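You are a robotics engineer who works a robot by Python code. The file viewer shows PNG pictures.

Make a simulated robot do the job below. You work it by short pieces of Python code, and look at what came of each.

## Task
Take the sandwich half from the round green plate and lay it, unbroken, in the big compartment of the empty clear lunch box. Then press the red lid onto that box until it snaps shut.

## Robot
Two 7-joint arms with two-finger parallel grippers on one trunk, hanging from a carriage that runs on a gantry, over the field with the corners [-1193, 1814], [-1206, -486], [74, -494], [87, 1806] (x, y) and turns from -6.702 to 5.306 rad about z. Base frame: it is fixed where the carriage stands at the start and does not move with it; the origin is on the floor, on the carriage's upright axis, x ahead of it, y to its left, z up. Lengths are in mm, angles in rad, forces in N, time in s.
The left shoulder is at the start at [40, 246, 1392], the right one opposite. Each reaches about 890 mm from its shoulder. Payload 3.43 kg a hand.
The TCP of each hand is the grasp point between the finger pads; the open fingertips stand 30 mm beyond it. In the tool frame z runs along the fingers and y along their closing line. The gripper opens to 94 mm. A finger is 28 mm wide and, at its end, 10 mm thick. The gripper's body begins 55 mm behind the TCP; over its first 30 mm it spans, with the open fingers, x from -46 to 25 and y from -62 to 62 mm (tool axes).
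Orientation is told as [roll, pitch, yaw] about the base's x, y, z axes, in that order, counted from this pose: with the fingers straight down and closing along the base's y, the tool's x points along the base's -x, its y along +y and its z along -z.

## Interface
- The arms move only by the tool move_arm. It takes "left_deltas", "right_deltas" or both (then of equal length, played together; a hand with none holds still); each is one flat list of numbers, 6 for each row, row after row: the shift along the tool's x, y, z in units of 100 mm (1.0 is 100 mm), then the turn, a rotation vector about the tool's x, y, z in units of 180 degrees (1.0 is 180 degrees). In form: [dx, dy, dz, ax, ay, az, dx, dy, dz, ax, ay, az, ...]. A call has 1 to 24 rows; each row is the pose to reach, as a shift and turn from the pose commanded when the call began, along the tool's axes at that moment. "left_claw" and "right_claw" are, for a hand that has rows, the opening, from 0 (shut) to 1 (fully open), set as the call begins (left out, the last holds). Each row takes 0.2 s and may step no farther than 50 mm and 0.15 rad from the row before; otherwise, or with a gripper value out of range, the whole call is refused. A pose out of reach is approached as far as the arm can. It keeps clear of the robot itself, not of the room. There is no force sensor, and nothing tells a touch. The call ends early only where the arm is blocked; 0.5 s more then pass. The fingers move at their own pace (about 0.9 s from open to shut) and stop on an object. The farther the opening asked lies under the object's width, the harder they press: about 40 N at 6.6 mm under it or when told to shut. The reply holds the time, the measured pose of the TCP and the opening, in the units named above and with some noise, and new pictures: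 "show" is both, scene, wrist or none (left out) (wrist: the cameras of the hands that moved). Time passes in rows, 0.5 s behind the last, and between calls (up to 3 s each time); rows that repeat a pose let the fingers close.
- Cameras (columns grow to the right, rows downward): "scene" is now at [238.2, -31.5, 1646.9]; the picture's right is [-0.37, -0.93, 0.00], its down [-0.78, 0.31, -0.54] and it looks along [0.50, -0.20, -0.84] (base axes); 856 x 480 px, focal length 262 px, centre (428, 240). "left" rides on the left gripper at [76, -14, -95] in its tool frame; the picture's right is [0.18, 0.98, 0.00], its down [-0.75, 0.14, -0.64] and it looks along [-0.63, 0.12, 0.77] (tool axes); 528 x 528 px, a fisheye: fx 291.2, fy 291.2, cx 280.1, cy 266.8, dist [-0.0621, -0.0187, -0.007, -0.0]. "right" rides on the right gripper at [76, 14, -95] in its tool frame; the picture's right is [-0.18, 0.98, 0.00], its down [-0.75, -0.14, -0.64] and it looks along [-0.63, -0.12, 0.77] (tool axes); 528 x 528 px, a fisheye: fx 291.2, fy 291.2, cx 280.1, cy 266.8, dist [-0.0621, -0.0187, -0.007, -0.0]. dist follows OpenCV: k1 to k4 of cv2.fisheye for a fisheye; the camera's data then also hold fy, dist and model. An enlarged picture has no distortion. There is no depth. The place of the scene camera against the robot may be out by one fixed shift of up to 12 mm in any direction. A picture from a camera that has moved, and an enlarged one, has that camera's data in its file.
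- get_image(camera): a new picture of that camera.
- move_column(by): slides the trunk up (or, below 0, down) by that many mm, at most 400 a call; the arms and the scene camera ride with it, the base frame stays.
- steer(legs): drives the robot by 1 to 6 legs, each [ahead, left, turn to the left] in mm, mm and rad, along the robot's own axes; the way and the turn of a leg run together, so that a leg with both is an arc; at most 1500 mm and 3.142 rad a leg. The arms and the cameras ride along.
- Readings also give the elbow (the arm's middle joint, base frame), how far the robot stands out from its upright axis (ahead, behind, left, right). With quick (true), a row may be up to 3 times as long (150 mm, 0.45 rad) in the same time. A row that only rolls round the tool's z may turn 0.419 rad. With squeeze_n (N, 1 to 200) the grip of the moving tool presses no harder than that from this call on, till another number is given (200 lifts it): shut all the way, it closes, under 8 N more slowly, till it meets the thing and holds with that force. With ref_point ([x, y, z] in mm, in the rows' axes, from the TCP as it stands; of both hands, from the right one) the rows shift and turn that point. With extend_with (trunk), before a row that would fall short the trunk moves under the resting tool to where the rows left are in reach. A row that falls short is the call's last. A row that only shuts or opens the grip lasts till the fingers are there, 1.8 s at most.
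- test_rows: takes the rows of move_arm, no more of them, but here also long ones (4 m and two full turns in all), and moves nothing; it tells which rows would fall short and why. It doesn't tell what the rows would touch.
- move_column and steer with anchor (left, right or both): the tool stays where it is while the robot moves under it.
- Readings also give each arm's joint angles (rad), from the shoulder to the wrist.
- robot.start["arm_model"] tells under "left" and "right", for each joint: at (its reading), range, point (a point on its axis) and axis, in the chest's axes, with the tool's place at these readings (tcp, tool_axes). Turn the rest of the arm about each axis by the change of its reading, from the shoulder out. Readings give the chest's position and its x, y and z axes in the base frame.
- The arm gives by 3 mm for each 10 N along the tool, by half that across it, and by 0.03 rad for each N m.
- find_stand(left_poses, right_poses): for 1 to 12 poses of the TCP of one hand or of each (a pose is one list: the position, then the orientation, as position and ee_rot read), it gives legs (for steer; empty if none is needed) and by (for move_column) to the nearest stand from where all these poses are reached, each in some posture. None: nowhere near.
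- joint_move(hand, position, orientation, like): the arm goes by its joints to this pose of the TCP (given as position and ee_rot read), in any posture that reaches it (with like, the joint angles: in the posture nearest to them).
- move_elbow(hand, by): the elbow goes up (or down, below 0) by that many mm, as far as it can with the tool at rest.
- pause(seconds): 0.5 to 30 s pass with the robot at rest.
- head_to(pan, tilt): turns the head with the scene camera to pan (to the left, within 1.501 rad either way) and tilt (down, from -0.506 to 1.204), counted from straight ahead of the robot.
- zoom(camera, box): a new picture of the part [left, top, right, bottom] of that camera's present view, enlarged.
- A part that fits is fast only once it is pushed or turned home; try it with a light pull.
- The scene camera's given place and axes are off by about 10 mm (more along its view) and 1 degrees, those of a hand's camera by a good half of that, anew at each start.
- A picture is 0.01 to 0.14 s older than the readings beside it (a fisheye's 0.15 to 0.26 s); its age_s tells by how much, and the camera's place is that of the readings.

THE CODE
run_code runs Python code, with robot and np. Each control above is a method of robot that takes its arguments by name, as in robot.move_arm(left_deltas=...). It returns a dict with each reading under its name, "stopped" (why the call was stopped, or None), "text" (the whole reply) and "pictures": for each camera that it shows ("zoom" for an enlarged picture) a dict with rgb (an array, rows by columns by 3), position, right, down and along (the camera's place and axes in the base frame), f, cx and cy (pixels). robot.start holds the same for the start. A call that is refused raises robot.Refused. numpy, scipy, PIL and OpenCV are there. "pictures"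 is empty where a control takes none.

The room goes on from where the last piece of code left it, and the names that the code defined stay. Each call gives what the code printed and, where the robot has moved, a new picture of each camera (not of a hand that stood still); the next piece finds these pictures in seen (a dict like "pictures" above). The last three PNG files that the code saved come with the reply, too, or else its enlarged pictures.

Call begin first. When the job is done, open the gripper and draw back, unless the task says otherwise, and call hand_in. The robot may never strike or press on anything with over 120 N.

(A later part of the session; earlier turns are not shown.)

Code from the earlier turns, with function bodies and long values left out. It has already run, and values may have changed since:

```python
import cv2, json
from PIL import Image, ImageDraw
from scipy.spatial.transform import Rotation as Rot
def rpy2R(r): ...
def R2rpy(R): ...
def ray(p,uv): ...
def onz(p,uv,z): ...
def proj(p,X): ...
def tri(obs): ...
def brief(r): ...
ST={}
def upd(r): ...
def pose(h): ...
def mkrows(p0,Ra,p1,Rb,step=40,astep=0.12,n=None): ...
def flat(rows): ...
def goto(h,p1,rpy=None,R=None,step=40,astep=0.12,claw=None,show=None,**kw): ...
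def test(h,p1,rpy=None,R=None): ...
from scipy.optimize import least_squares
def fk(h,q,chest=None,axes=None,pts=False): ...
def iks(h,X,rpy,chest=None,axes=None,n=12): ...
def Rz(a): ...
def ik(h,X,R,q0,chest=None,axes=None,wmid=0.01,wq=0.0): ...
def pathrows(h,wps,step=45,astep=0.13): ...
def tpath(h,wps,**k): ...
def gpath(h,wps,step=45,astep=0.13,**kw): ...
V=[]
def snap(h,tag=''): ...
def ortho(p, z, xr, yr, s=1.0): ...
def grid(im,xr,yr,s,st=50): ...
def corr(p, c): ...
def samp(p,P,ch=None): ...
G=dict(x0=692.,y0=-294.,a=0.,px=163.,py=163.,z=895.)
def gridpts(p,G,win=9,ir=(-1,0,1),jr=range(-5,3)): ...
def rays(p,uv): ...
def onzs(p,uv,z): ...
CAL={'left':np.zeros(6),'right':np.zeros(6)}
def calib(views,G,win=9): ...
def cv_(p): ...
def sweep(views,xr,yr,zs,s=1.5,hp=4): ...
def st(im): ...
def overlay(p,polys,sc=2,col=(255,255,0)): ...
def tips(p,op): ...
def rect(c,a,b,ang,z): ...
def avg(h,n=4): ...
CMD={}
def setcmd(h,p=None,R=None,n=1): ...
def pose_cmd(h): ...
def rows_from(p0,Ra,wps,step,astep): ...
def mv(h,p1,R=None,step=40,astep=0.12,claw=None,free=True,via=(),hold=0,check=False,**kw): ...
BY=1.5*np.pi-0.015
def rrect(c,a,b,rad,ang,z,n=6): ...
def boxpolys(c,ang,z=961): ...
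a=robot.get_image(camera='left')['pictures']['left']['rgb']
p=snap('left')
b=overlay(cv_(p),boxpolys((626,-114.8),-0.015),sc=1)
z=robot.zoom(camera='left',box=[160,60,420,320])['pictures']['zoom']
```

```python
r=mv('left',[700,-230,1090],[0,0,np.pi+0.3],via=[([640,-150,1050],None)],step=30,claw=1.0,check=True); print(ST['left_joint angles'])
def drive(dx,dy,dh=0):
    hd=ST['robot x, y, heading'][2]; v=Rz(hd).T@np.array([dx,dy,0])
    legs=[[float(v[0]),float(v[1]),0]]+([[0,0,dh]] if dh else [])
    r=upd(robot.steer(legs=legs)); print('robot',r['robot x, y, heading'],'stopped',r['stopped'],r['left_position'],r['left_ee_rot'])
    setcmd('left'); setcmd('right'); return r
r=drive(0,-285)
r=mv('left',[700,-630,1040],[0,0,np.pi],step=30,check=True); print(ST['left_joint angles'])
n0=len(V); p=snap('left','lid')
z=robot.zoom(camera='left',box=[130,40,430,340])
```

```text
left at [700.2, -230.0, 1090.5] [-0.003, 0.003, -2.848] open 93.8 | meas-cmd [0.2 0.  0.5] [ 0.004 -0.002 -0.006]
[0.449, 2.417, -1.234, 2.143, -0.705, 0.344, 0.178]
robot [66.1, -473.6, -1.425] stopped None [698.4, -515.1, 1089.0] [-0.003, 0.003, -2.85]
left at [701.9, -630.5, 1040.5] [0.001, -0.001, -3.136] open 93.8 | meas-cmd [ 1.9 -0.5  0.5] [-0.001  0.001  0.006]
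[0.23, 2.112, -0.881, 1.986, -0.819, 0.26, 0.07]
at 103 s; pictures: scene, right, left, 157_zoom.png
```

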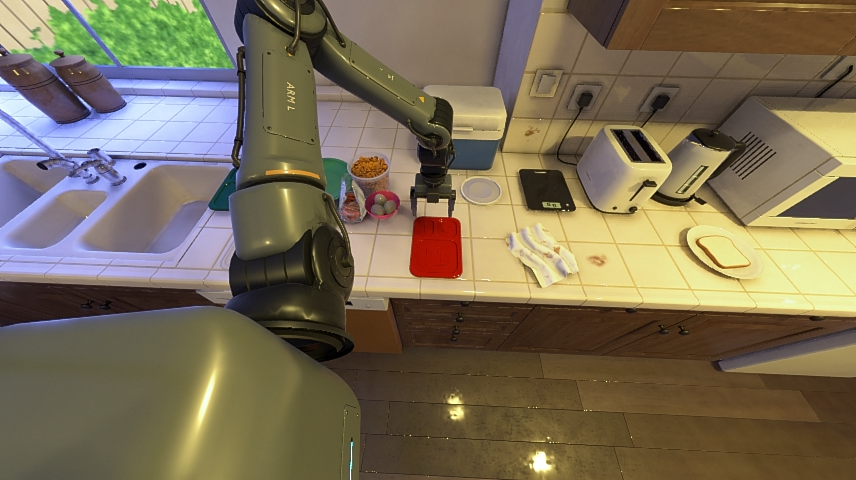

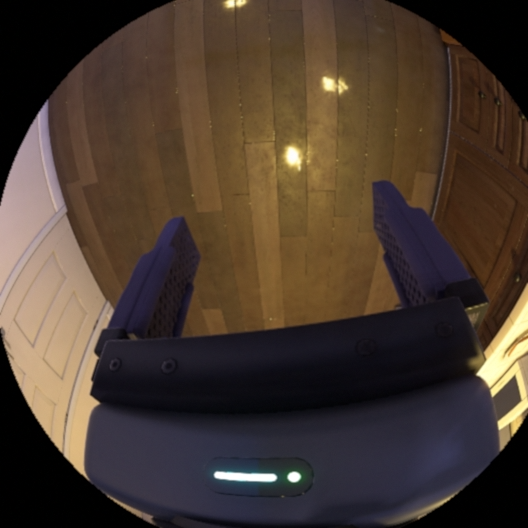

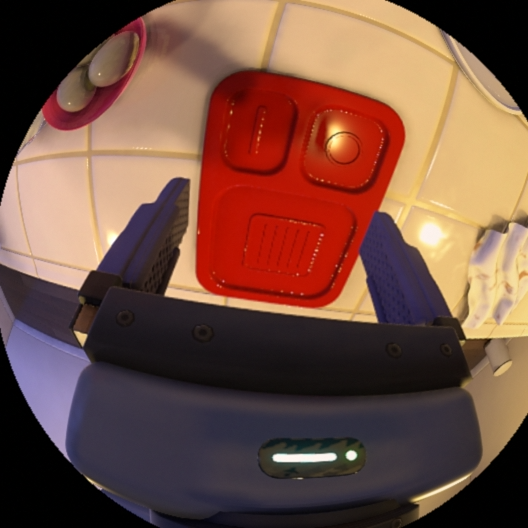

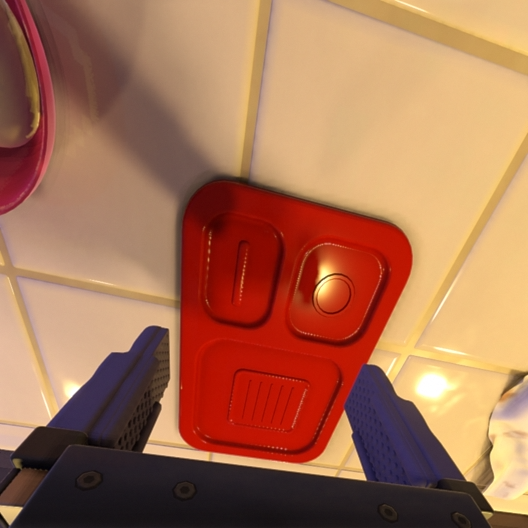

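```python
def zview(h,P,m=1.0):
    p=V[-1]; uv=proj(p,np.array(P,float)); lo=uv.min(0); hi=uv.max(0); c=(lo+hi)/2; w=max(hi-lo)/2*m
    box=[float(np.clip(v,0,528)) for v in (c[0]-w,c[1]-w,c[0]+w,c[1]+w)]
    z=robot.zoom(camera=h,box=box)['pictures']['zoom']; z['hand']=h; z['parent']=p; return z
def cv_(p):
    own=p['parent'].get('own',np.zeros(6)) if 'parent' in p else p.get('own',np.zeros(6))
    return corr(p,CAL[p['hand']]+own)
ZL=[]
for X,y in [([680,-635,990],np.pi),([740,-635,1000],np.pi),([620,-635,1030],np.pi),([660,-640,990],1.5*np.pi),([660,-580,990],1.5*np.pi),([660,-640,1000],0.5*np.pi+0.0),([660,-690,990],0.5*np.pi)]:
    cur=R2rpy(CMD['left'][1])[2]%(2*np.pi)
    via=[(X,[0,0,np.pi])] if abs(cur-y)>2.5 else []
    r=mv('left',X,[0,0,y],via=via,astep=0.14,check=True); print(ST['left_joint angles'])
    snap('left','lid'); ZL.append(zview('left',rect((680,-650),110,130,0,922)))
im=np.vstack([np.hstack([z['rgb'] for z in ZL[:3]]),np.hstack([z['rgb'] for z in ZL[3:6]])]); Image.fromarray(im).save('views.png')
```

```text
left at [678.8, -632.9, 991.2] [0.001, -0.001, 3.137] open 93.8 | meas-cmd [-1.2  2.1  1.2] [-0.001  0.001 -0.005]
[0.19, 2.004, -0.899, 2.005, -0.787, 0.131, 0.096]
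left at [739.1, -634.4, 998.8] [0.001, -0.002, 3.137] open 93.8 | meas-cmd [-0.9  0.6 -1.2] [-0.001  0.002 -0.005]
[0.155, 1.984, -0.871, 1.803, -0.81, 0.255, -0.037]
left at [619.2, -635.2, 1028.0] [0.003, 0.001, 3.139] open 93.8 | meas-cmd [-0.8 -0.2 -2. ] [-0.003 -0.001 -0.003]
[0.257, 2.089, -0.845, 2.227, -0.85, 0.098, 0.255]
left at [660.3, -639.1, 991.1] [0.004, 0.002, -1.567] open 93.8 | meas-cmd [0.3 0.9 1.1] [ 0.002 -0.004  0.004]
[0.36, 1.939, -0.958, 2.047, -0.918, 0.063, 1.686]
left at [657.2, -580.2, 991.9] [0.004, 0.001, -1.571] open 93.8 | meas-cmd [-2.8 -0.2  1.9] [ 0.001 -0.004 -0.   ]
[0.387, 2.091, -1.169, 2.14, -0.728, 0.066, 1.623]
left at [660.7, -639.9, 1001.5] [0.001, -0.005, 1.571] open 93.8 | meas-cmd [0.7 0.1 1.5] [0.005 0.001 0.   ]
[-0.056, 2.133, -0.771, 2.077, -0.616, 0.162, -1.351]
left at [662.7, -690.2, 990.5] [0.002, -0.006, 1.574] open 93.8 | meas-cmd [ 2.7 -0.2  0.5] [0.006 0.002 0.003]
[-0.211, 2.019, -0.497, 1.963, -0.757, 0.166, -1.323]
at 118 s; pictures: scene, left, views.png
```

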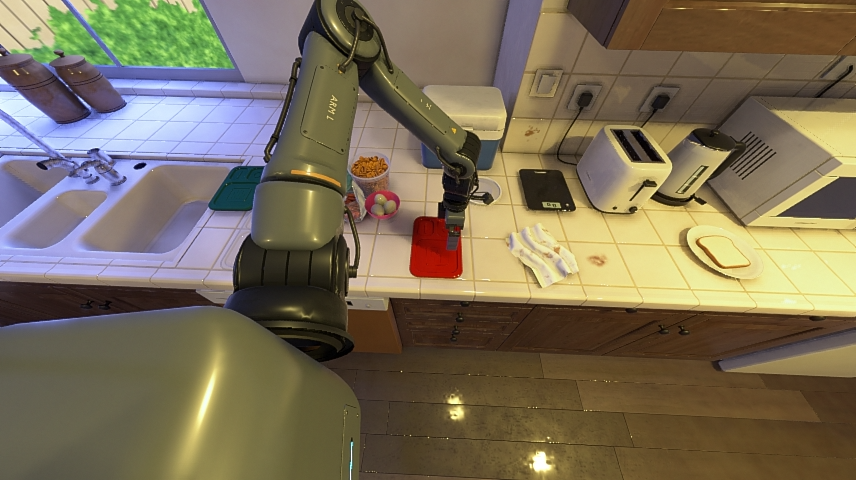

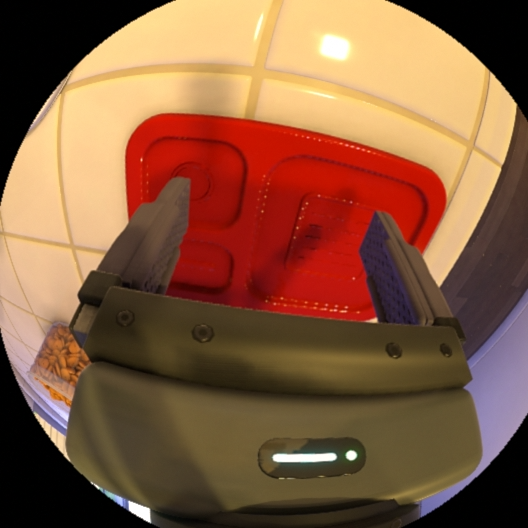

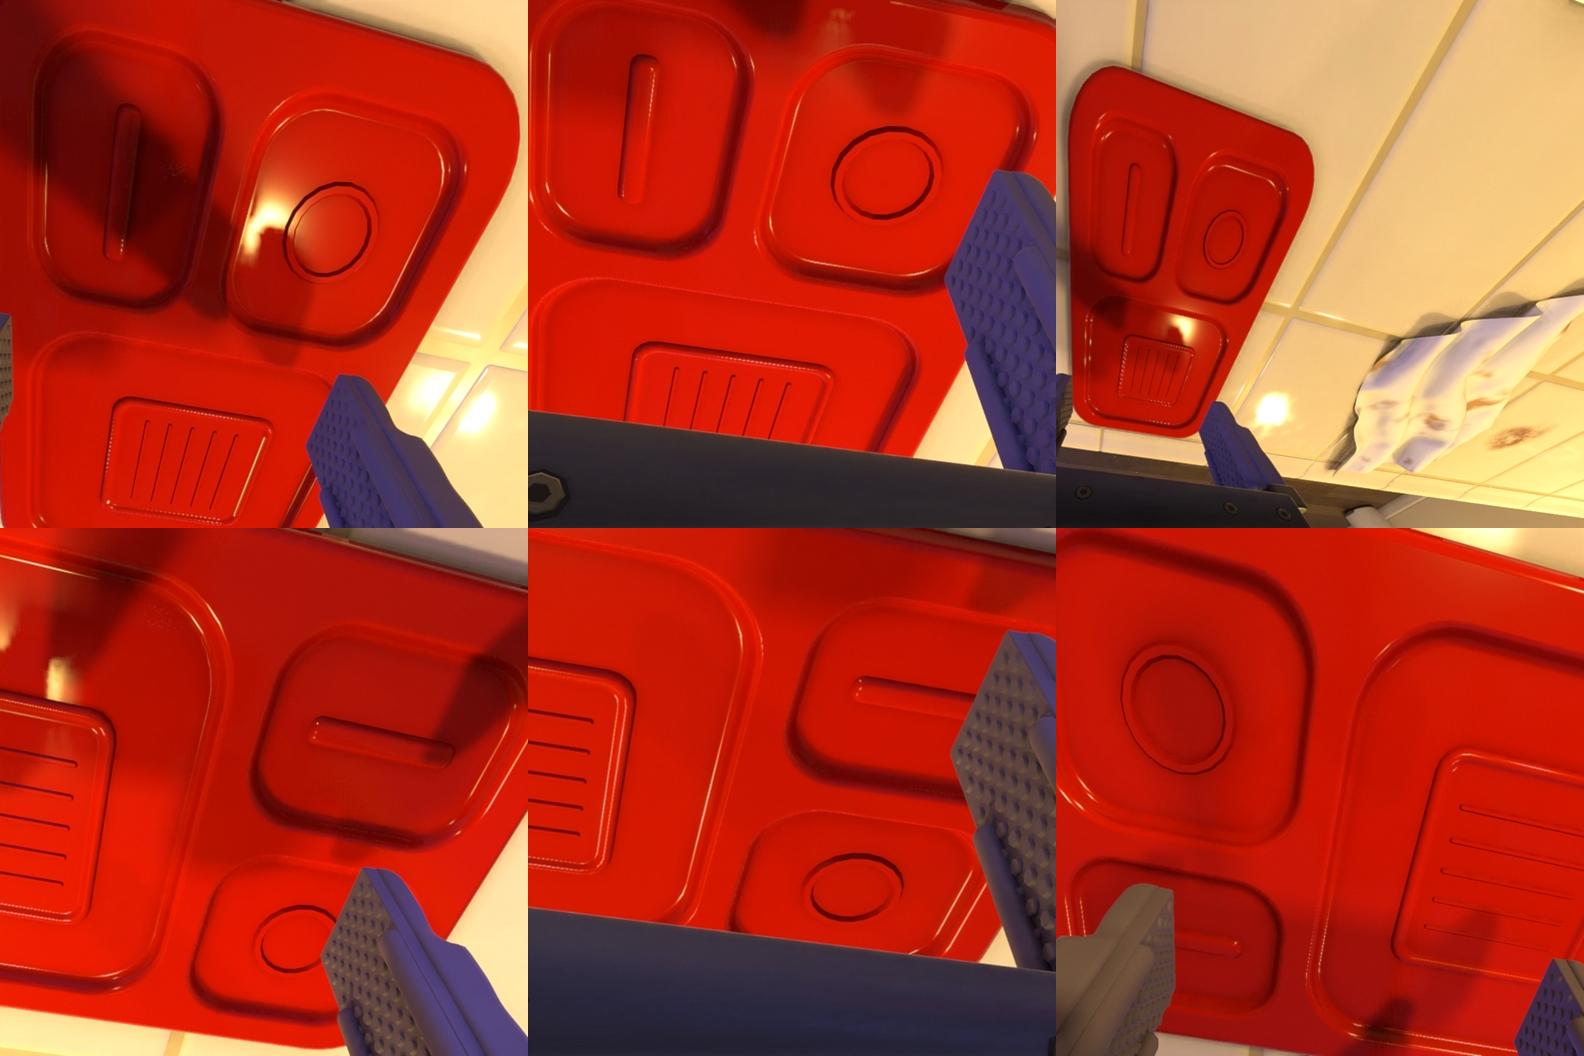

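```python
Vs=[p for p in V[:13]]+V[n0:]
calib(Vs,G,win=6); calib(Vs,G,win=3)
print(np.array([p['own'] for p in V[n0:]]))
vl=[cv_(p) for p in V[n0:]]
xr=(520,790); yr=(-730,-540); s=3
ims=[ortho(p,923,xr,yr,s) for p in vl]
Image.fromarray(np.hstack([grid(ims[i],xr,yr,s,20) for i in (0,3,4)])).save('lid.png')
```

```text
[60, 15, 48, 48, 62, 72, 42, 52, 59, 52, 41, 69, 44, 60, 47, 45, 49, 26, 26, 32, 40]
{'x0': 692.153, 'y0': -289.546, 'a': -0.007, 'px': 155.604, 'py': 156.118, 'z': 913.486} {'left': array([-0.004,  0.007, -0.002, -1.018,  5.372, -2.019]), 'right': array([ 0., -0.,  0.,  0., -0.,  0.])} med res 0.23514573391236127 sd [0.214 0.214 0.001 0.139 0.111 0.955 0.001 0.001 0.001 0.226 0.653 0.742
 0.01  0.01  0.01  5.    5.    5.   ]
[58, 16, 46, 49, 62, 67, 44, 48, 57, 49, 42, 66, 44, 59, 42, 39, 47, 27, 26, 37, 40]
{'x0': 692.171, 'y0': -289.54, 'a': -0.007, 'px': 155.495, 'py': 156.114, 'z': 913.436} {'left': array([-0.004,  0.007, -0.002, -0.954,  5.197, -1.911]), 'right': array([ 0., -0.,  0., -0., -0.,  0.])} med res 0.22289560247850204 sd [0.214 0.214 0.001 0.14  0.111 0.955 0.001 0.001 0.001 0.226 0.653 0.742
 0.01  0.01  0.01  5.    5.    5.   ]
[[-0.001 -0.003  0.001 -0.072  0.694  0.479]
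 [ 0.001  0.     0.002 -0.278 -0.537  0.65 ]
 [ 0.    -0.001  0.001  0.091 -0.367  0.227]
 [ 0.001 -0.001  0.001  0.674  0.127 -0.115]
 [-0.001  0.001 -0.001  0.043 -0.149 -0.066]
 [-0.     0.     0.    -0.31  -0.078  0.022]
 [ 0.001  0.     0.001  0.192 -0.318  0.141]
 [ 0.    -0.     0.001 -1.056  0.08   0.841]]
at 118 s; pictures: lid.png
```

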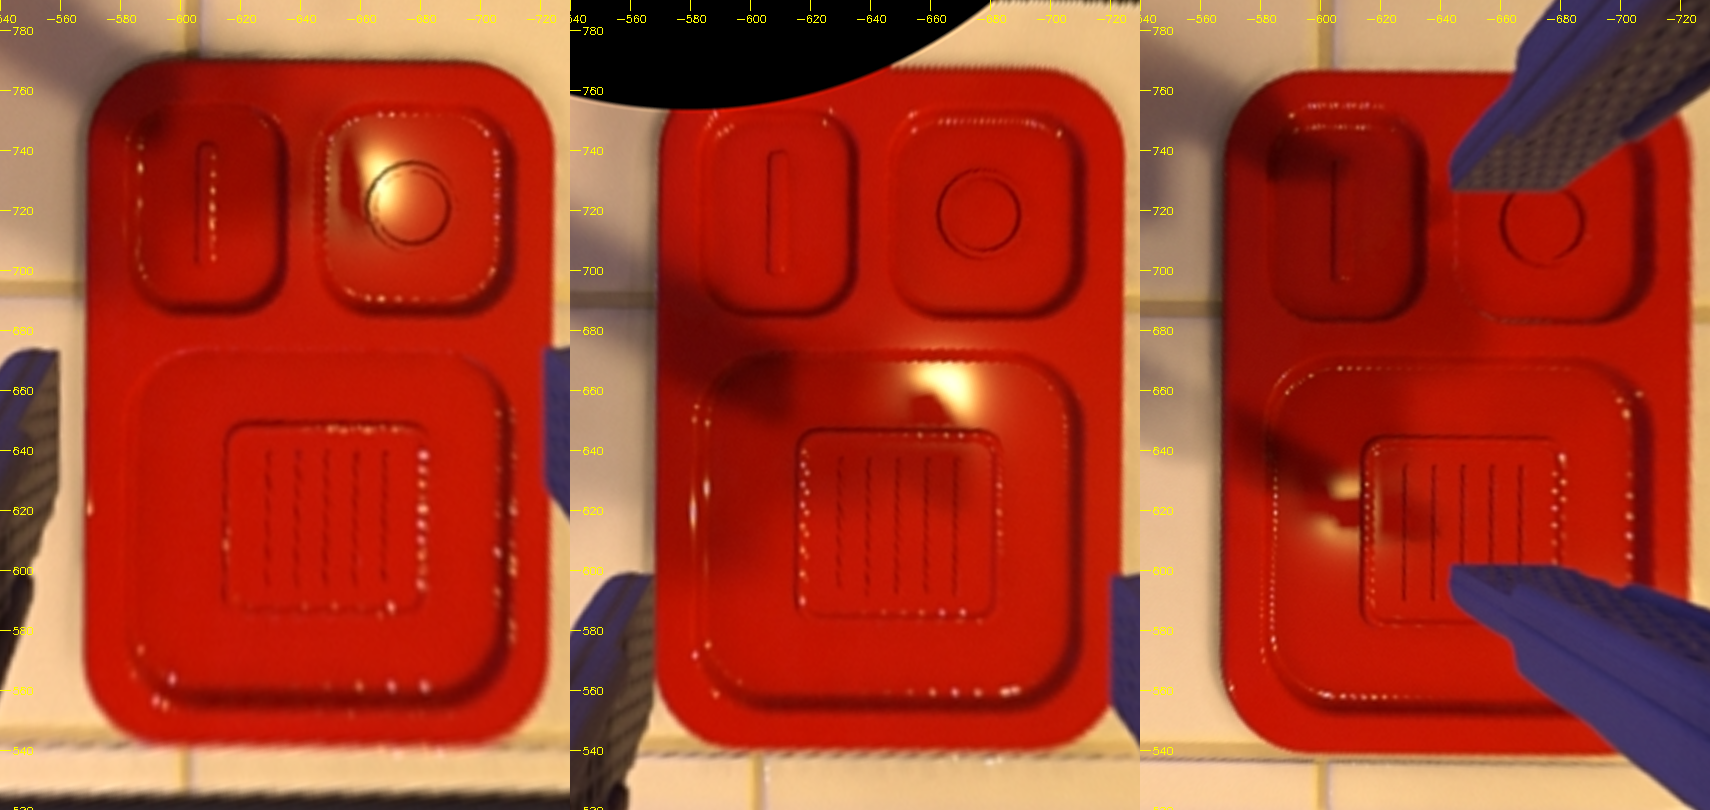

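```python
zl=[cv_(z) for z in ZL]
zs=np.arange(911,926,1.)
print('ring',np.c_[zs,sweep([zl[i] for i in(0,1,4,5)],(698,735),(-696,-660),zs,s=3,hp=2)].T)
print('bar',np.c_[zs,sweep([zl[i] for i in(0,1,3)],(694,740),(-618,-598),zs,s=3,hp=2)].T)
print('lines',np.c_[zs,sweep([zl[i] for i in(0,3,4,5)],(615,640),(-675,-622),zs,s=3,hp=2)].T)
def redness(I): return (I[...,0]-I[...,1]*1.0)/(I[...,0]+I[...,1]+20)
def sdf(P,c,a,b,rad,ang):
    L=(P[:,:2]-np.array(c))@Rz(ang)[:2,:2]; q=np.abs(L)-np.array([a/2-rad,b/2-rad])
    return np.linalg.norm(np.maximum(q,0),axis=1)+np.minimum(q.max(1),0)-rad
def outline_pts(c,a,b,rad,ang,z,ds=6):
    P=rrect(c,a,b,rad,ang,z,n=12); d=np.r_[0,np.cumsum(np.linalg.norm(np.diff(P,axis=0),axis=1))]
    t=np.arange(0,d[-1],ds); Q=np.stack([np.interp(t,d,P[:,k]) for k in range(3)],-1)
    T=np.roll(Q,-1,0)-np.roll(Q,1,0); T/=np.linalg.norm(T,axis=1)[:,None]
    return Q,np.stack([T[:,1],-T[:,0],0*T[:,0]],-1)
def lid_edges(p,c,a,b,rad,ang,z,win=7,T=None):
    Q,N=outline_pts(c,a,b,rad,ang,z); offs=np.arange(-win,win+.01,0.25); out=[]
    if T is not None: Q=Q@T[0].T+T[1]; N=N@T[0].T
    for q,n in zip(Q,N):
        I=samp(p,q+offs[:,None]*n)
        if I.sum(1).min()<25: continue
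        f=redness(I); i_,o_=f[:6].mean(),f[-6:].mean()
        if i_<0.55 or o_>0.3 or I[-6:,0].mean()<I[-6:,2].mean()*0.9 or I[-6:,0].mean()<95: continue
        g=I[:,1]; th=None
        k=np.argmax(f<(i_+o_)/2+0.03)
        if k<3: continue
        t=(i_+o_)/2+0.03; d=offs[k-1]+0.25*(f[k-1]-t)/(f[k-1]-f[k])
        out.append(proj(p,q+d*n)[0])
    return np.array(out).reshape(-1,2)
E=[lid_edges(p,(653,-647),234,158,32,-0.008,918) for p in vl]; print([len(e) for e in E])
def f(v): return np.concatenate([sdf(onzs(p,e,v[6]),v[:2],v[2],v[3],v[4],v[5]) for p,e in zip(vl,E) if len(e)])
s=least_squares(f,[653,-647,234,158,32,-0.008,918],loss='soft_l1',f_scale=0.5); print(s.x,np.median(np.abs(s.fun)))
LID=s.x
```

```text
ring [[911.    912.    913.    914.    915.    916.    917.    918.    919.
  920.    921.    922.    923.    924.    925.   ]
 [  0.033   0.055   0.078   0.045   0.061   0.415   0.606   0.369   0.106
    0.024   0.001  -0.008  -0.014  -0.016  -0.015]]
bar [[911.    912.    913.    914.    915.    916.    917.    918.    919.
  920.    921.    922.    923.    924.    925.   ]
 [  0.082   0.062   0.06    0.104   0.201   0.323   0.4     0.397   0.337
    0.267   0.209   0.178   0.164   0.156   0.159]]
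lines [[911.    912.    913.    914.    915.    916.    917.    918.    919.
  920.    921.    922.    923.    924.    925.   ]
 [ -0.042  -0.024  -0.031  -0.083  -0.029   0.123   0.361   0.212   0.098
    0.001  -0.039  -0.049  -0.036  -0.012  -0.015]]
[113, 67, 44, 91, 100, 53, 101, 59]
[ 652.777 -647.063  233.856  159.316   31.102   -0.008  917.248] 0.2510912112248711
at 118 s; pictures: none, as the robot has not moved
```

```python
LY=np.pi/2-0.008
r=mv('left',[678,-676,975],[0,0,LY],claw=28/94,step=15,hold=3,check=True)
r=mv('left',[678,-676,958],step=8)
p=snap('left','lid'); q=cv_(p)
xr=(630,730); yr=(-730,-630); s=7
im=grid(ortho(q,919,xr,yr,s),xr,yr,s,10); Image.fromarray(im).save('lid.png')
z=robot.zoom(camera='left',box=[200,130,360,290])['pictures']['zoom']; z['hand']='left'
Image.fromarray(overlay(cv_(z),tips(p,ST['left_opening']),sc=1.5)).save('z1.png')
z=robot.zoom(camera='scene',box=[400,205,480,285])['pictures']['zoom']; Image.fromarray(z['rgb']).save('z2.png')
```

```text
left at [679.7, -676.6, 973.9] [-0.006, 0.004, 1.559] open 75.1 | meas-cmd [ 1.7 -0.6 -1.1] [-0.004 -0.006 -0.004]
left at [677.9, -675.5, 958.1] [-0.004, 0.004, 1.559] open 61.7 | meas-cmd [-0.1  0.5  0.1] [-0.003 -0.003 -0.003]
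at 124 s; pictures: scene, left, lid.png, z1.png, z2.png
```

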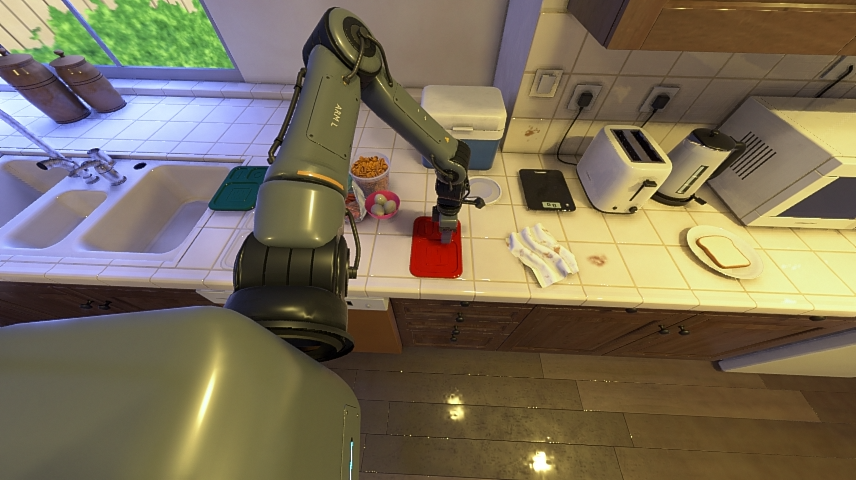

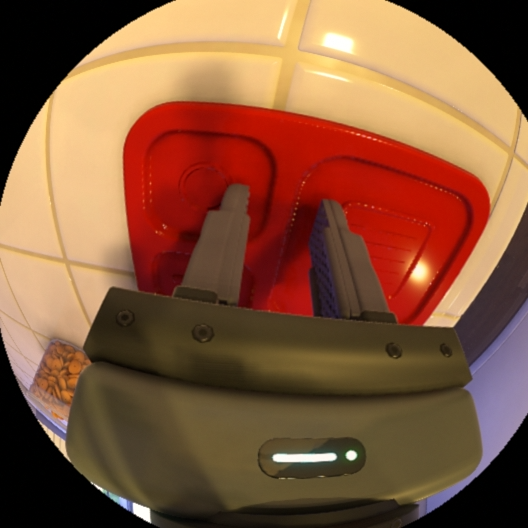

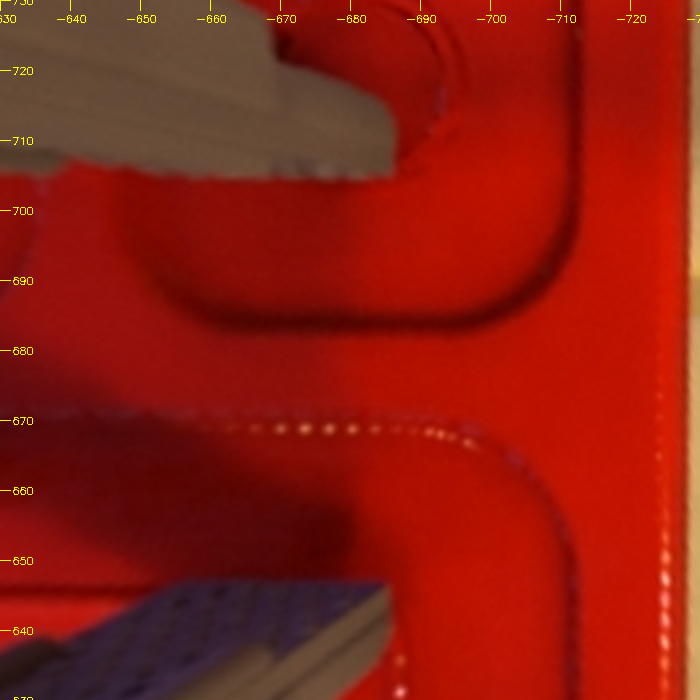

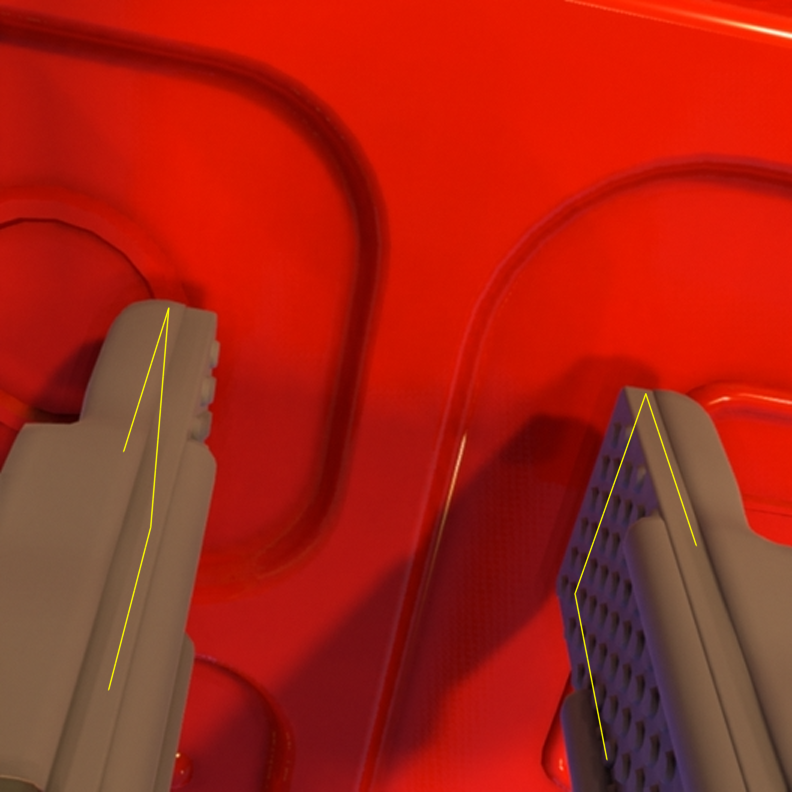

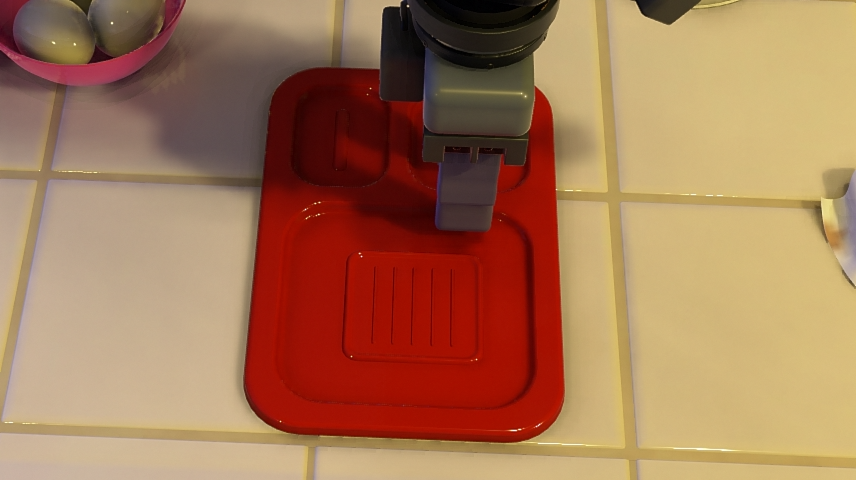

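```python
r=mv('left',[677.5,-676,956],claw=26/94,hold=4,squeeze_n=20)
print(upd(robot.pause(seconds=0.5))['left_opening'])
r=mv('left',[677.5,-676,949],step=3)
for zc in (946,944.5,943):
    r=mv('left',[677.5,-676,zc],step=3,free=False)
p=snap('left','lid')
z=robot.zoom(camera='left',box=[200,130,360,290])['pictures']['zoom']; z['hand']='left'
Image.fromarray(overlay(cv_(z),tips(p,ST['left_opening']),sc=1.5)).save('z1.png')
z=robot.zoom(camera='scene',box=[400,205,480,285])['pictures']['zoom']; Image.fromarray(z['rgb']).save('z2.png')
```

```text
left at [677.1, -675.0, 954.8] [-0.004, 0.004, 1.559] open 26.6 | meas-cmd [-0.4  1.  -1.2] [-0.003 -0.002 -0.002]
26.6
left at [675.2, -675.3, 949.6] [-0.001, 0.005, 1.561] open 26.6 | meas-cmd [-2.3  0.7  0.6] [-0.003  0.001  0.   ]
left at [676.8, -674.9, 949.1] [-0.001, 0.003, 1.559] open 26.7 | meas-cmd [-0.7  1.1  3.1] [-0.     0.001 -0.002]
left at [677.0, -675.0, 949.0] [0.0, 0.003, 1.559] open 26.4 | meas-cmd [-0.5  1.   4.5] [-0.     0.002 -0.002]
left at [677.0, -675.0, 949.0] [0.0, 0.003, 1.559] open 26.4 | meas-cmd [-0.5  1.   6. ] [-0.     0.002 -0.002]
at 129 s; pictures: scene, left, z1.png, z2.png
```

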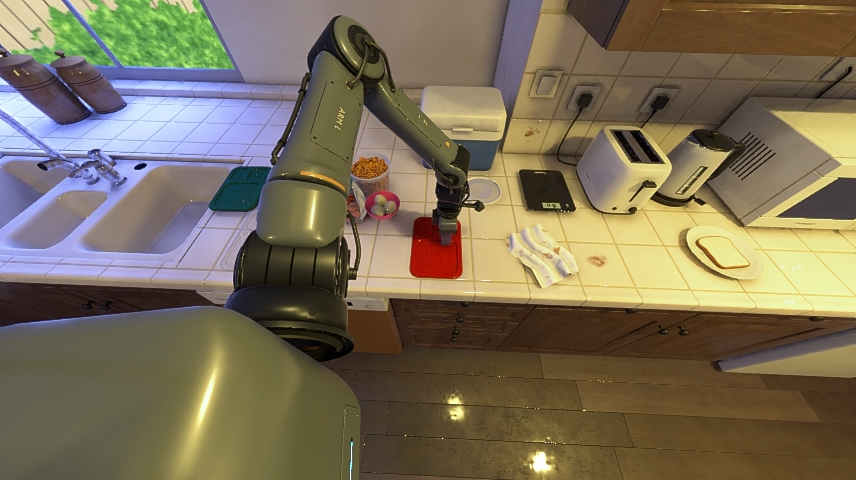

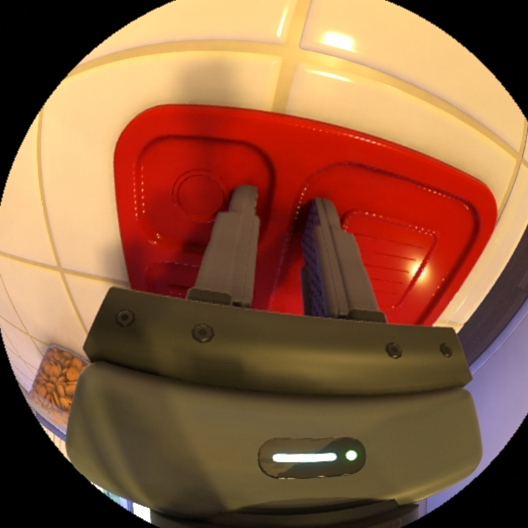

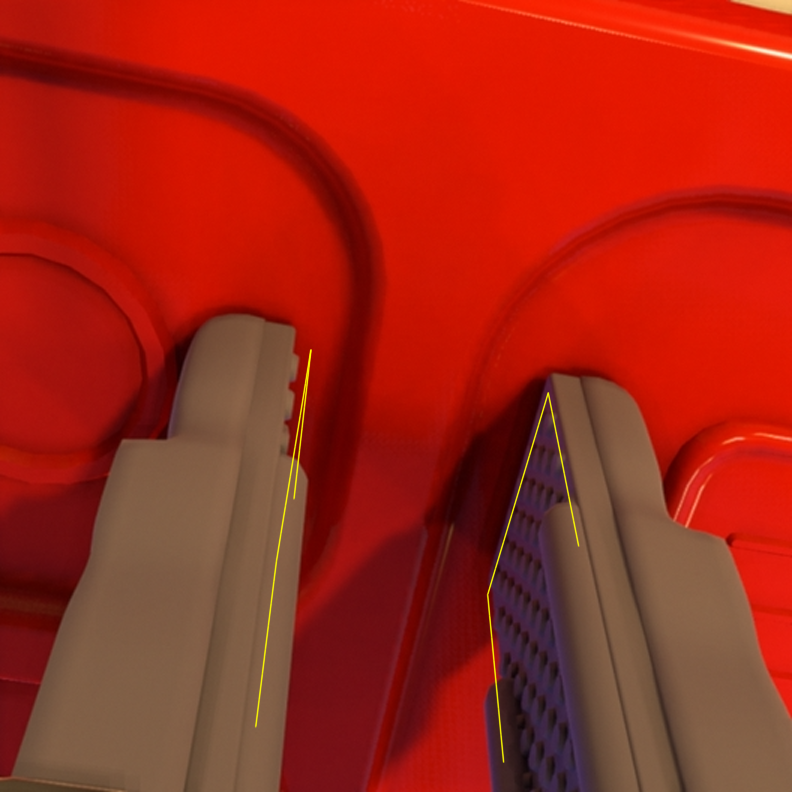

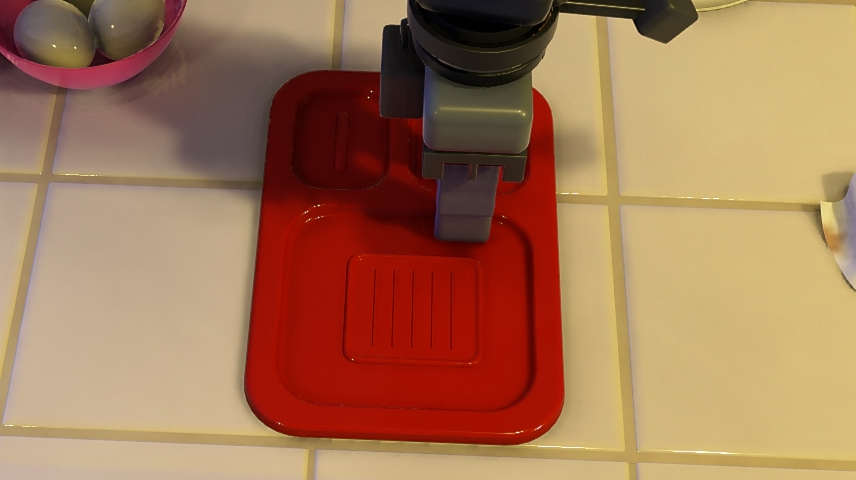

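```python
r=mv('left',[677.5,-676,947.5],step=3,free=False)
r=mv('left',[677.5,-676,947.5],claw=0,hold=6,free=False,squeeze_n=20)
print(upd(robot.pause(seconds=0.5))['left_opening'])
p=snap('left','lid')
z=robot.zoom(camera='left',box=[200,130,360,290])['pictures']['zoom']; z['hand']='left'
Image.fromarray(z['rgb']).save('z1.png')
```

```text
left at [676.9, -675.0, 949.1] [-0.001, 0.003, 1.559] open 26.3 | meas-cmd [-0.6  1.   1.6] [-0.     0.001 -0.002]
left at [676.8, -674.8, 949.3] [-0.001, 0.005, 1.561] open 9.8 | meas-cmd [-0.7  1.2  1.8] [-0.002  0.001  0.   ]
9.8
at 133 s; pictures: scene, left, z1.png
```

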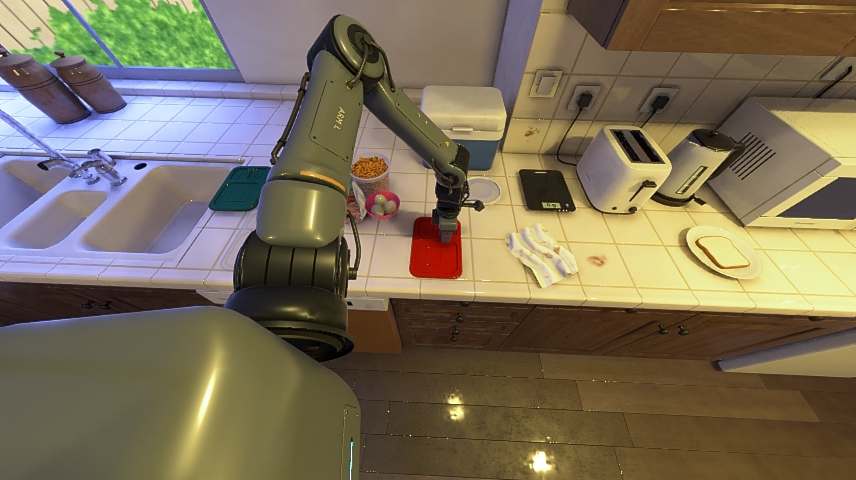

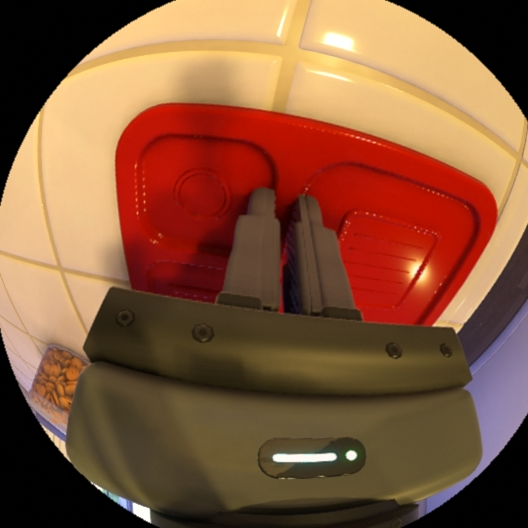

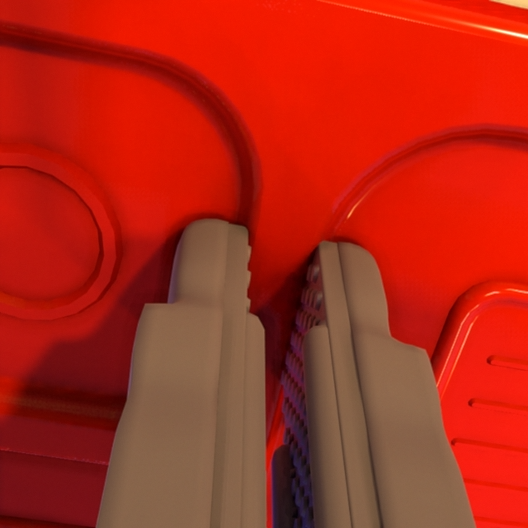

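```python
ref=robot.get_image(camera='left')['pictures']['left']
r=mv('left',[677.5,-676,958],step=2,free=False)
p=snap('left','lid'); print(ST['left_opening'])
Image.fromarray(np.hstack([ref['rgb'],p['rgb'],cv2.absdiff(ref['rgb'],p['rgb'])])).save('ov.png')
z=robot.zoom(camera='scene',box=[400,205,480,285])['pictures']['zoom']; Image.fromarray(z['rgb']).save('z2.png')
```

```text
left at [677.1, -675.9, 957.2] [-0.001, 0.005, 1.559] open 9.8 | meas-cmd [-0.4  0.1 -0.8] [-0.002  0.001 -0.002]
9.8
at 135 s; pictures: scene, left, ov.png, z2.png
```

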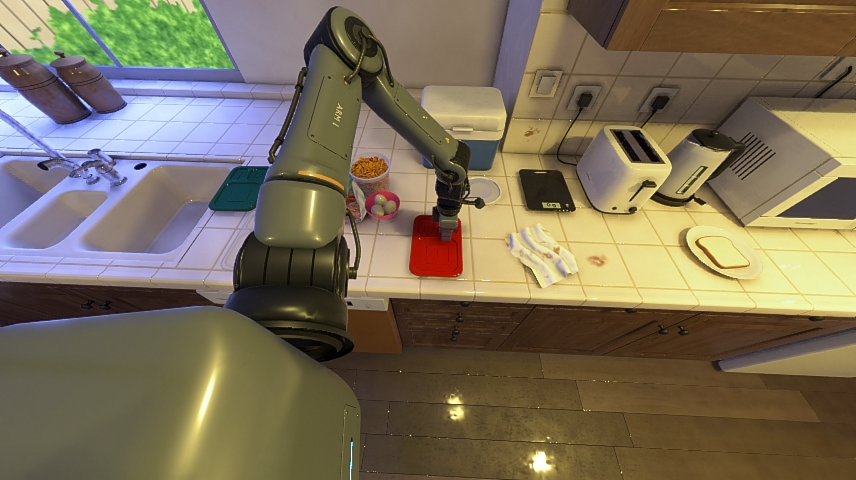

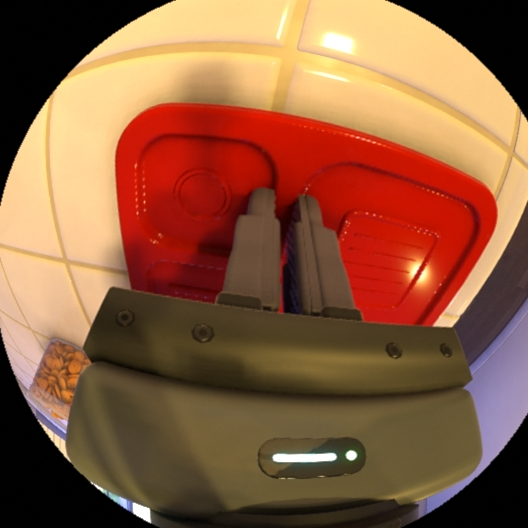

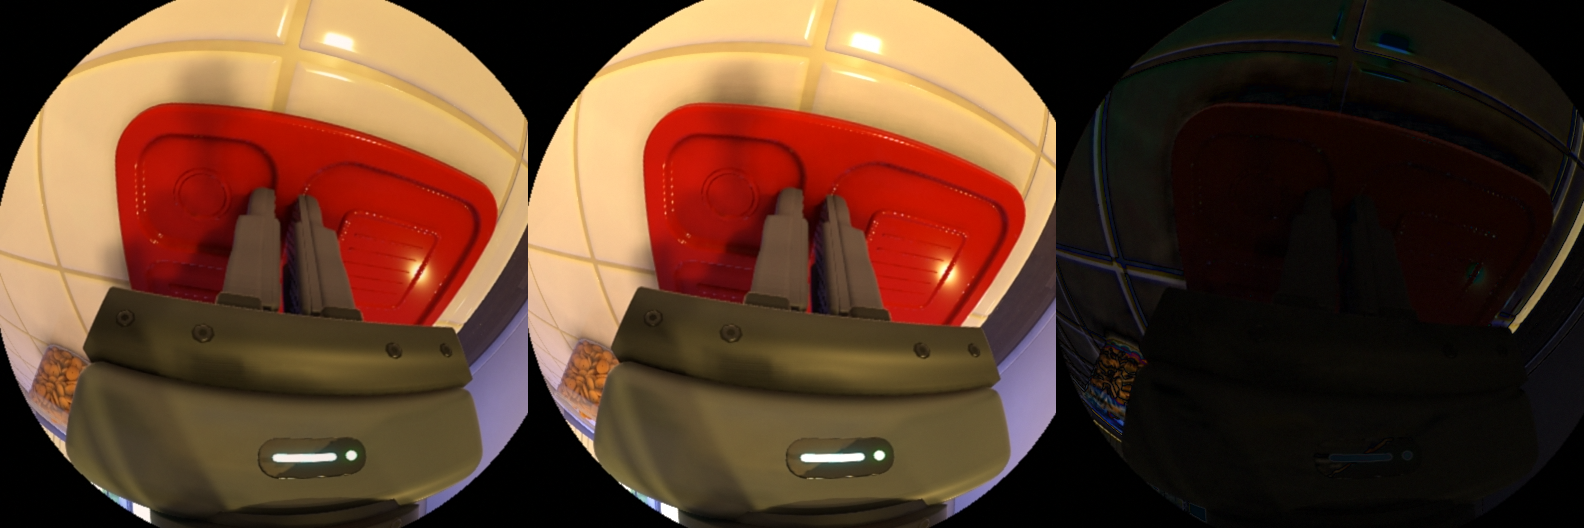

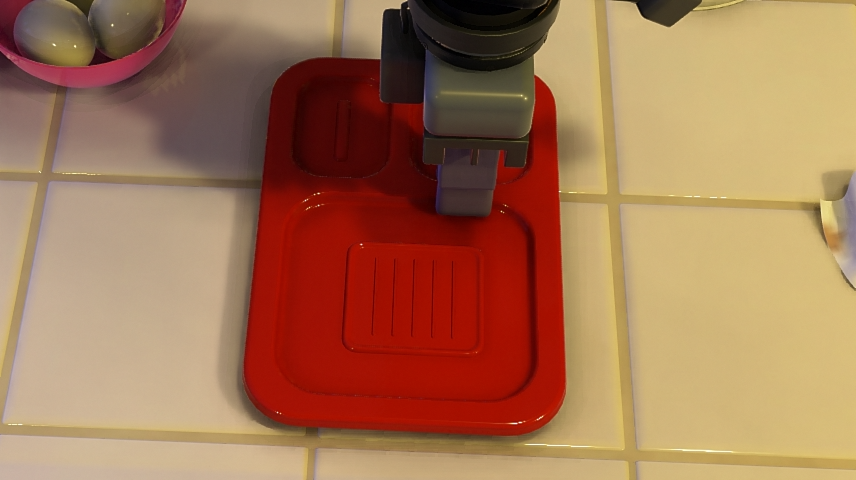

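```python
def locate(p,win=5):
    p['own']=np.zeros(6)
    ex=np.array([np.cos(G['a']),np.sin(G['a']),0]); ey=np.array([-ex[1],ex[0],0]); o=np.array([G['x0'],G['y0'],G['z']])
    for w in (win,3):
        ob=gridpts(cv_(p),G,w)
        if len(ob)<5: print('few',len(ob)); return cv_(p)
        def f(v,full=False):
            X=onzs(corr(p,CAL[p['hand']]+v),ob[:,2:],G['z'])-o
            res=np.where(ob[:,0]==0,X@ex-ob[:,1]*G['px'],X@ey-ob[:,1]*G['py'])
            if full: return res
            return np.r_[np.sign(res)*np.sqrt(np.log1p((res/0.6)**2)),v/np.array([.002]*3+[.8]*3)]
        s=least_squares(f,p['own'],x_scale=[.003]*3+[1]*3); p['own']=s.x
    print('locate n',len(ob),'own',s.x,'res %.2f'%np.median(np.abs(f(s.x,True))))
    return cv_(p)
def camR(q): return np.array([q['right'],q['down'],q['along']]).T
pg=V[-2]; q=locate(pg)
e=lid_edges(q,LID[:2],*LID[2:],win=5)
s=least_squares(lambda v:sdf(onzs(q,e,LID[6]),v[:2],LID[2],LID[3],LID[4],v[2]),[653,-647,-0.008],loss='soft_l1',f_scale=0.5); print(len(e),s.x,np.median(np.abs(s.fun)))
Lw=(Rz(s.x[2]),np.r_[s.x[:2],LID[6]])
LC=(camR(q).T@Lw[0],camR(q).T@(Lw[1]-q['position']))   # lid in camera frame
def lid_world(q): return camR(q)@LC[0], camR(q)@LC[1]+q['position']
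def lid_check(q):
    T=lid_world(q); e=lid_edges(q,(0,0),LID[2],LID[3],LID[4],0,0,win=5,T=T)
    d=rays(q,e)@T[0]; o=T[0].T@(q['position']-T[1]); P=o+d*(-o[2]/d[:,2:3])
    r_=sdf(P,(0,0),LID[2],LID[3],LID[4],0)
    print('lid in hand: n',len(e),'median |res| %.2f mean %.2f'%(np.median(np.abs(r_)),np.mean(r_)),' world',T[1],Rot.from_matrix(T[0]).as_euler('xyz'))
    return T
lid_check(q); lid_check(locate(V[-1]))
upd(robot.pause(seconds=6)); p=snap('left'); T=lid_check(locate(p)); print(ST['left_opening'])
```

```text
locate n 33 own [ 0.001  0.     0.001 -1.241  0.678  0.403] res 0.18
76 [ 652.332 -647.622   -0.013] 0.27951443049576064
lid in hand: n 76 median |res| 0.25 mean 0.08  world [ 652.332 -647.622  917.248] [ 0.     0.    -0.013]
locate n 41 own [ 0.001  0.001  0.002  0.076 -0.261 -0.378] res 0.16
lid in hand: n 76 median |res| 0.29 mean 0.06  world [ 652.345 -647.74   927.722] [ 0.     0.001 -0.013]
locate n 39 own [ 0.002  0.     0.002 -0.007 -0.338 -0.479] res 0.15
lid in hand: n 76 median |res| 0.22 mean 0.01  world [ 652.498 -647.783  927.608] [-0.     0.001 -0.013]
9.8
at 141 s; pictures: scene
```

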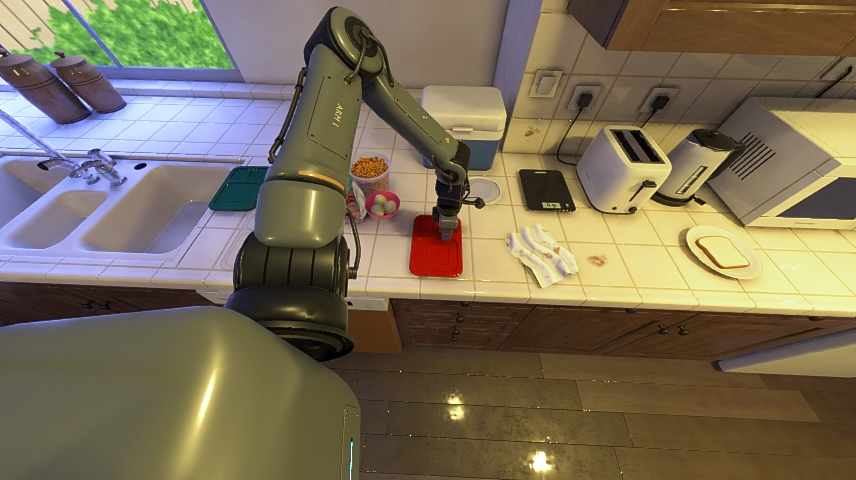

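```python
RG=CMD['left'][1].copy()
r=mv('left',[651,-676,1085],via=[([677.5,-676,990],None)],step=10,check=True); print(ST['left_joint angles'])
p=snap('left'); T=lid_check(locate(p))
r=drive(0,150)
p=snap('left'); T=lid_check(locate(p))
```

```text
left at [651.7, -675.4, 1087.1] [-0.003, 0.005, 1.561] open 9.8 | meas-cmd [0.7 0.6 2.1] [-0.002 -0.001  0.   ]
[0.037, 2.262, -0.628, 2.115, -0.747, 0.328, -1.283]
locate n 49 own [-0.     0.    -0.001 -0.531  1.128  0.076] res 0.13
lid in hand: n 44 median |res| 0.19 mean 0.16  world [ 626.573 -647.943 1055.105] [ 0.001  0.001 -0.013]
robot [69.4, -321.9, -1.424] stopped None [650.5, -525.5, 1085.7] [-0.005, 0.004, 1.558]
locate n 42 own [ 0.    -0.001  0.001 -0.024 -0.091  0.121] res 0.20
lid in hand: n 37 median |res| 0.18 mean 0.11  world [ 625.67  -497.21  1055.124] [ 0.001 -0.    -0.016]
at 147 s; pictures: scene, right, left
```

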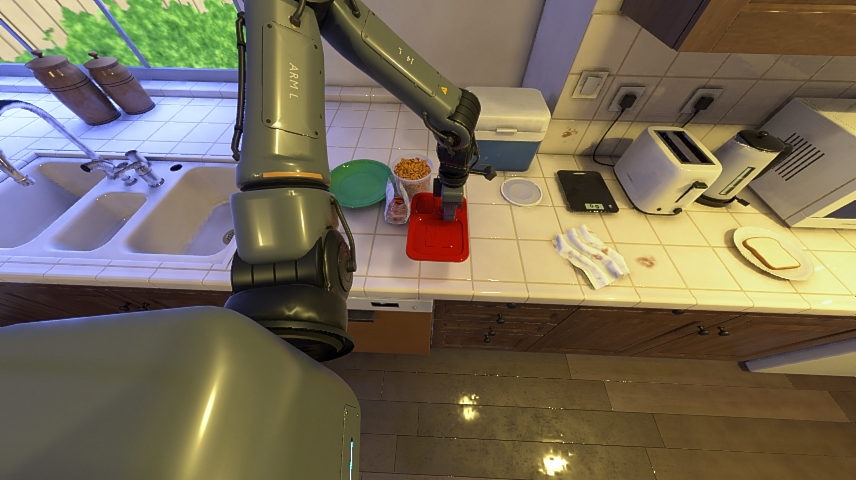

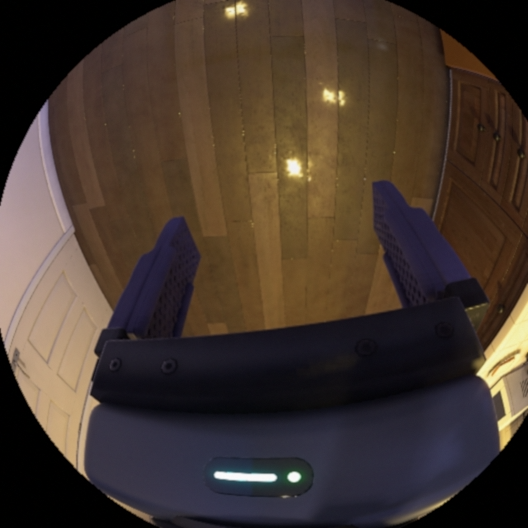

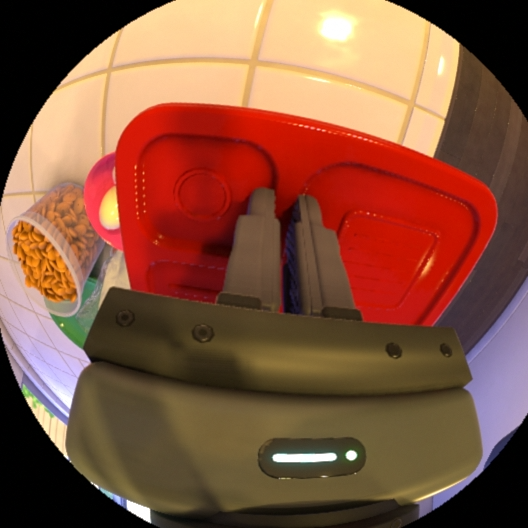

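```python
r=mv('left',CMD['left'][0]+[-20,0,35],step=10,check=True); print(ST['left_joint angles'])
r=drive(0,400)
p=snap('left'); T=lid_check(locate(p)); print(ST['left_opening'])
z=robot.zoom(camera='scene',box=[380,170,500,290])['pictures']['zoom']; Image.fromarray(z['rgb']).save('z2.png')
```

```text
left at [631.4, -527.2, 1119.9] [-0.004, 0.004, 1.558] open 9.8 | meas-cmd [ 0.9 -1.7 -0.8] [ 0.     0.001 -0.   ]
[0.098, 2.332, -0.585, 2.18, -0.785, 0.387, -1.229]
robot [66.7, 81.6, -1.424] stopped None [627.9, -125.6, 1120.7] [-0.004, 0.004, 1.558]
locate n 24 own [-0.     0.002  0.     0.037 -0.071  0.713] res 0.19
lid in hand: n 28 median |res| 0.18 mean 0.06  world [ 603.24   -98.216 1089.461] [-0.001  0.    -0.015]
9.8
at 152 s; pictures: scene, right, left, z2.png
```

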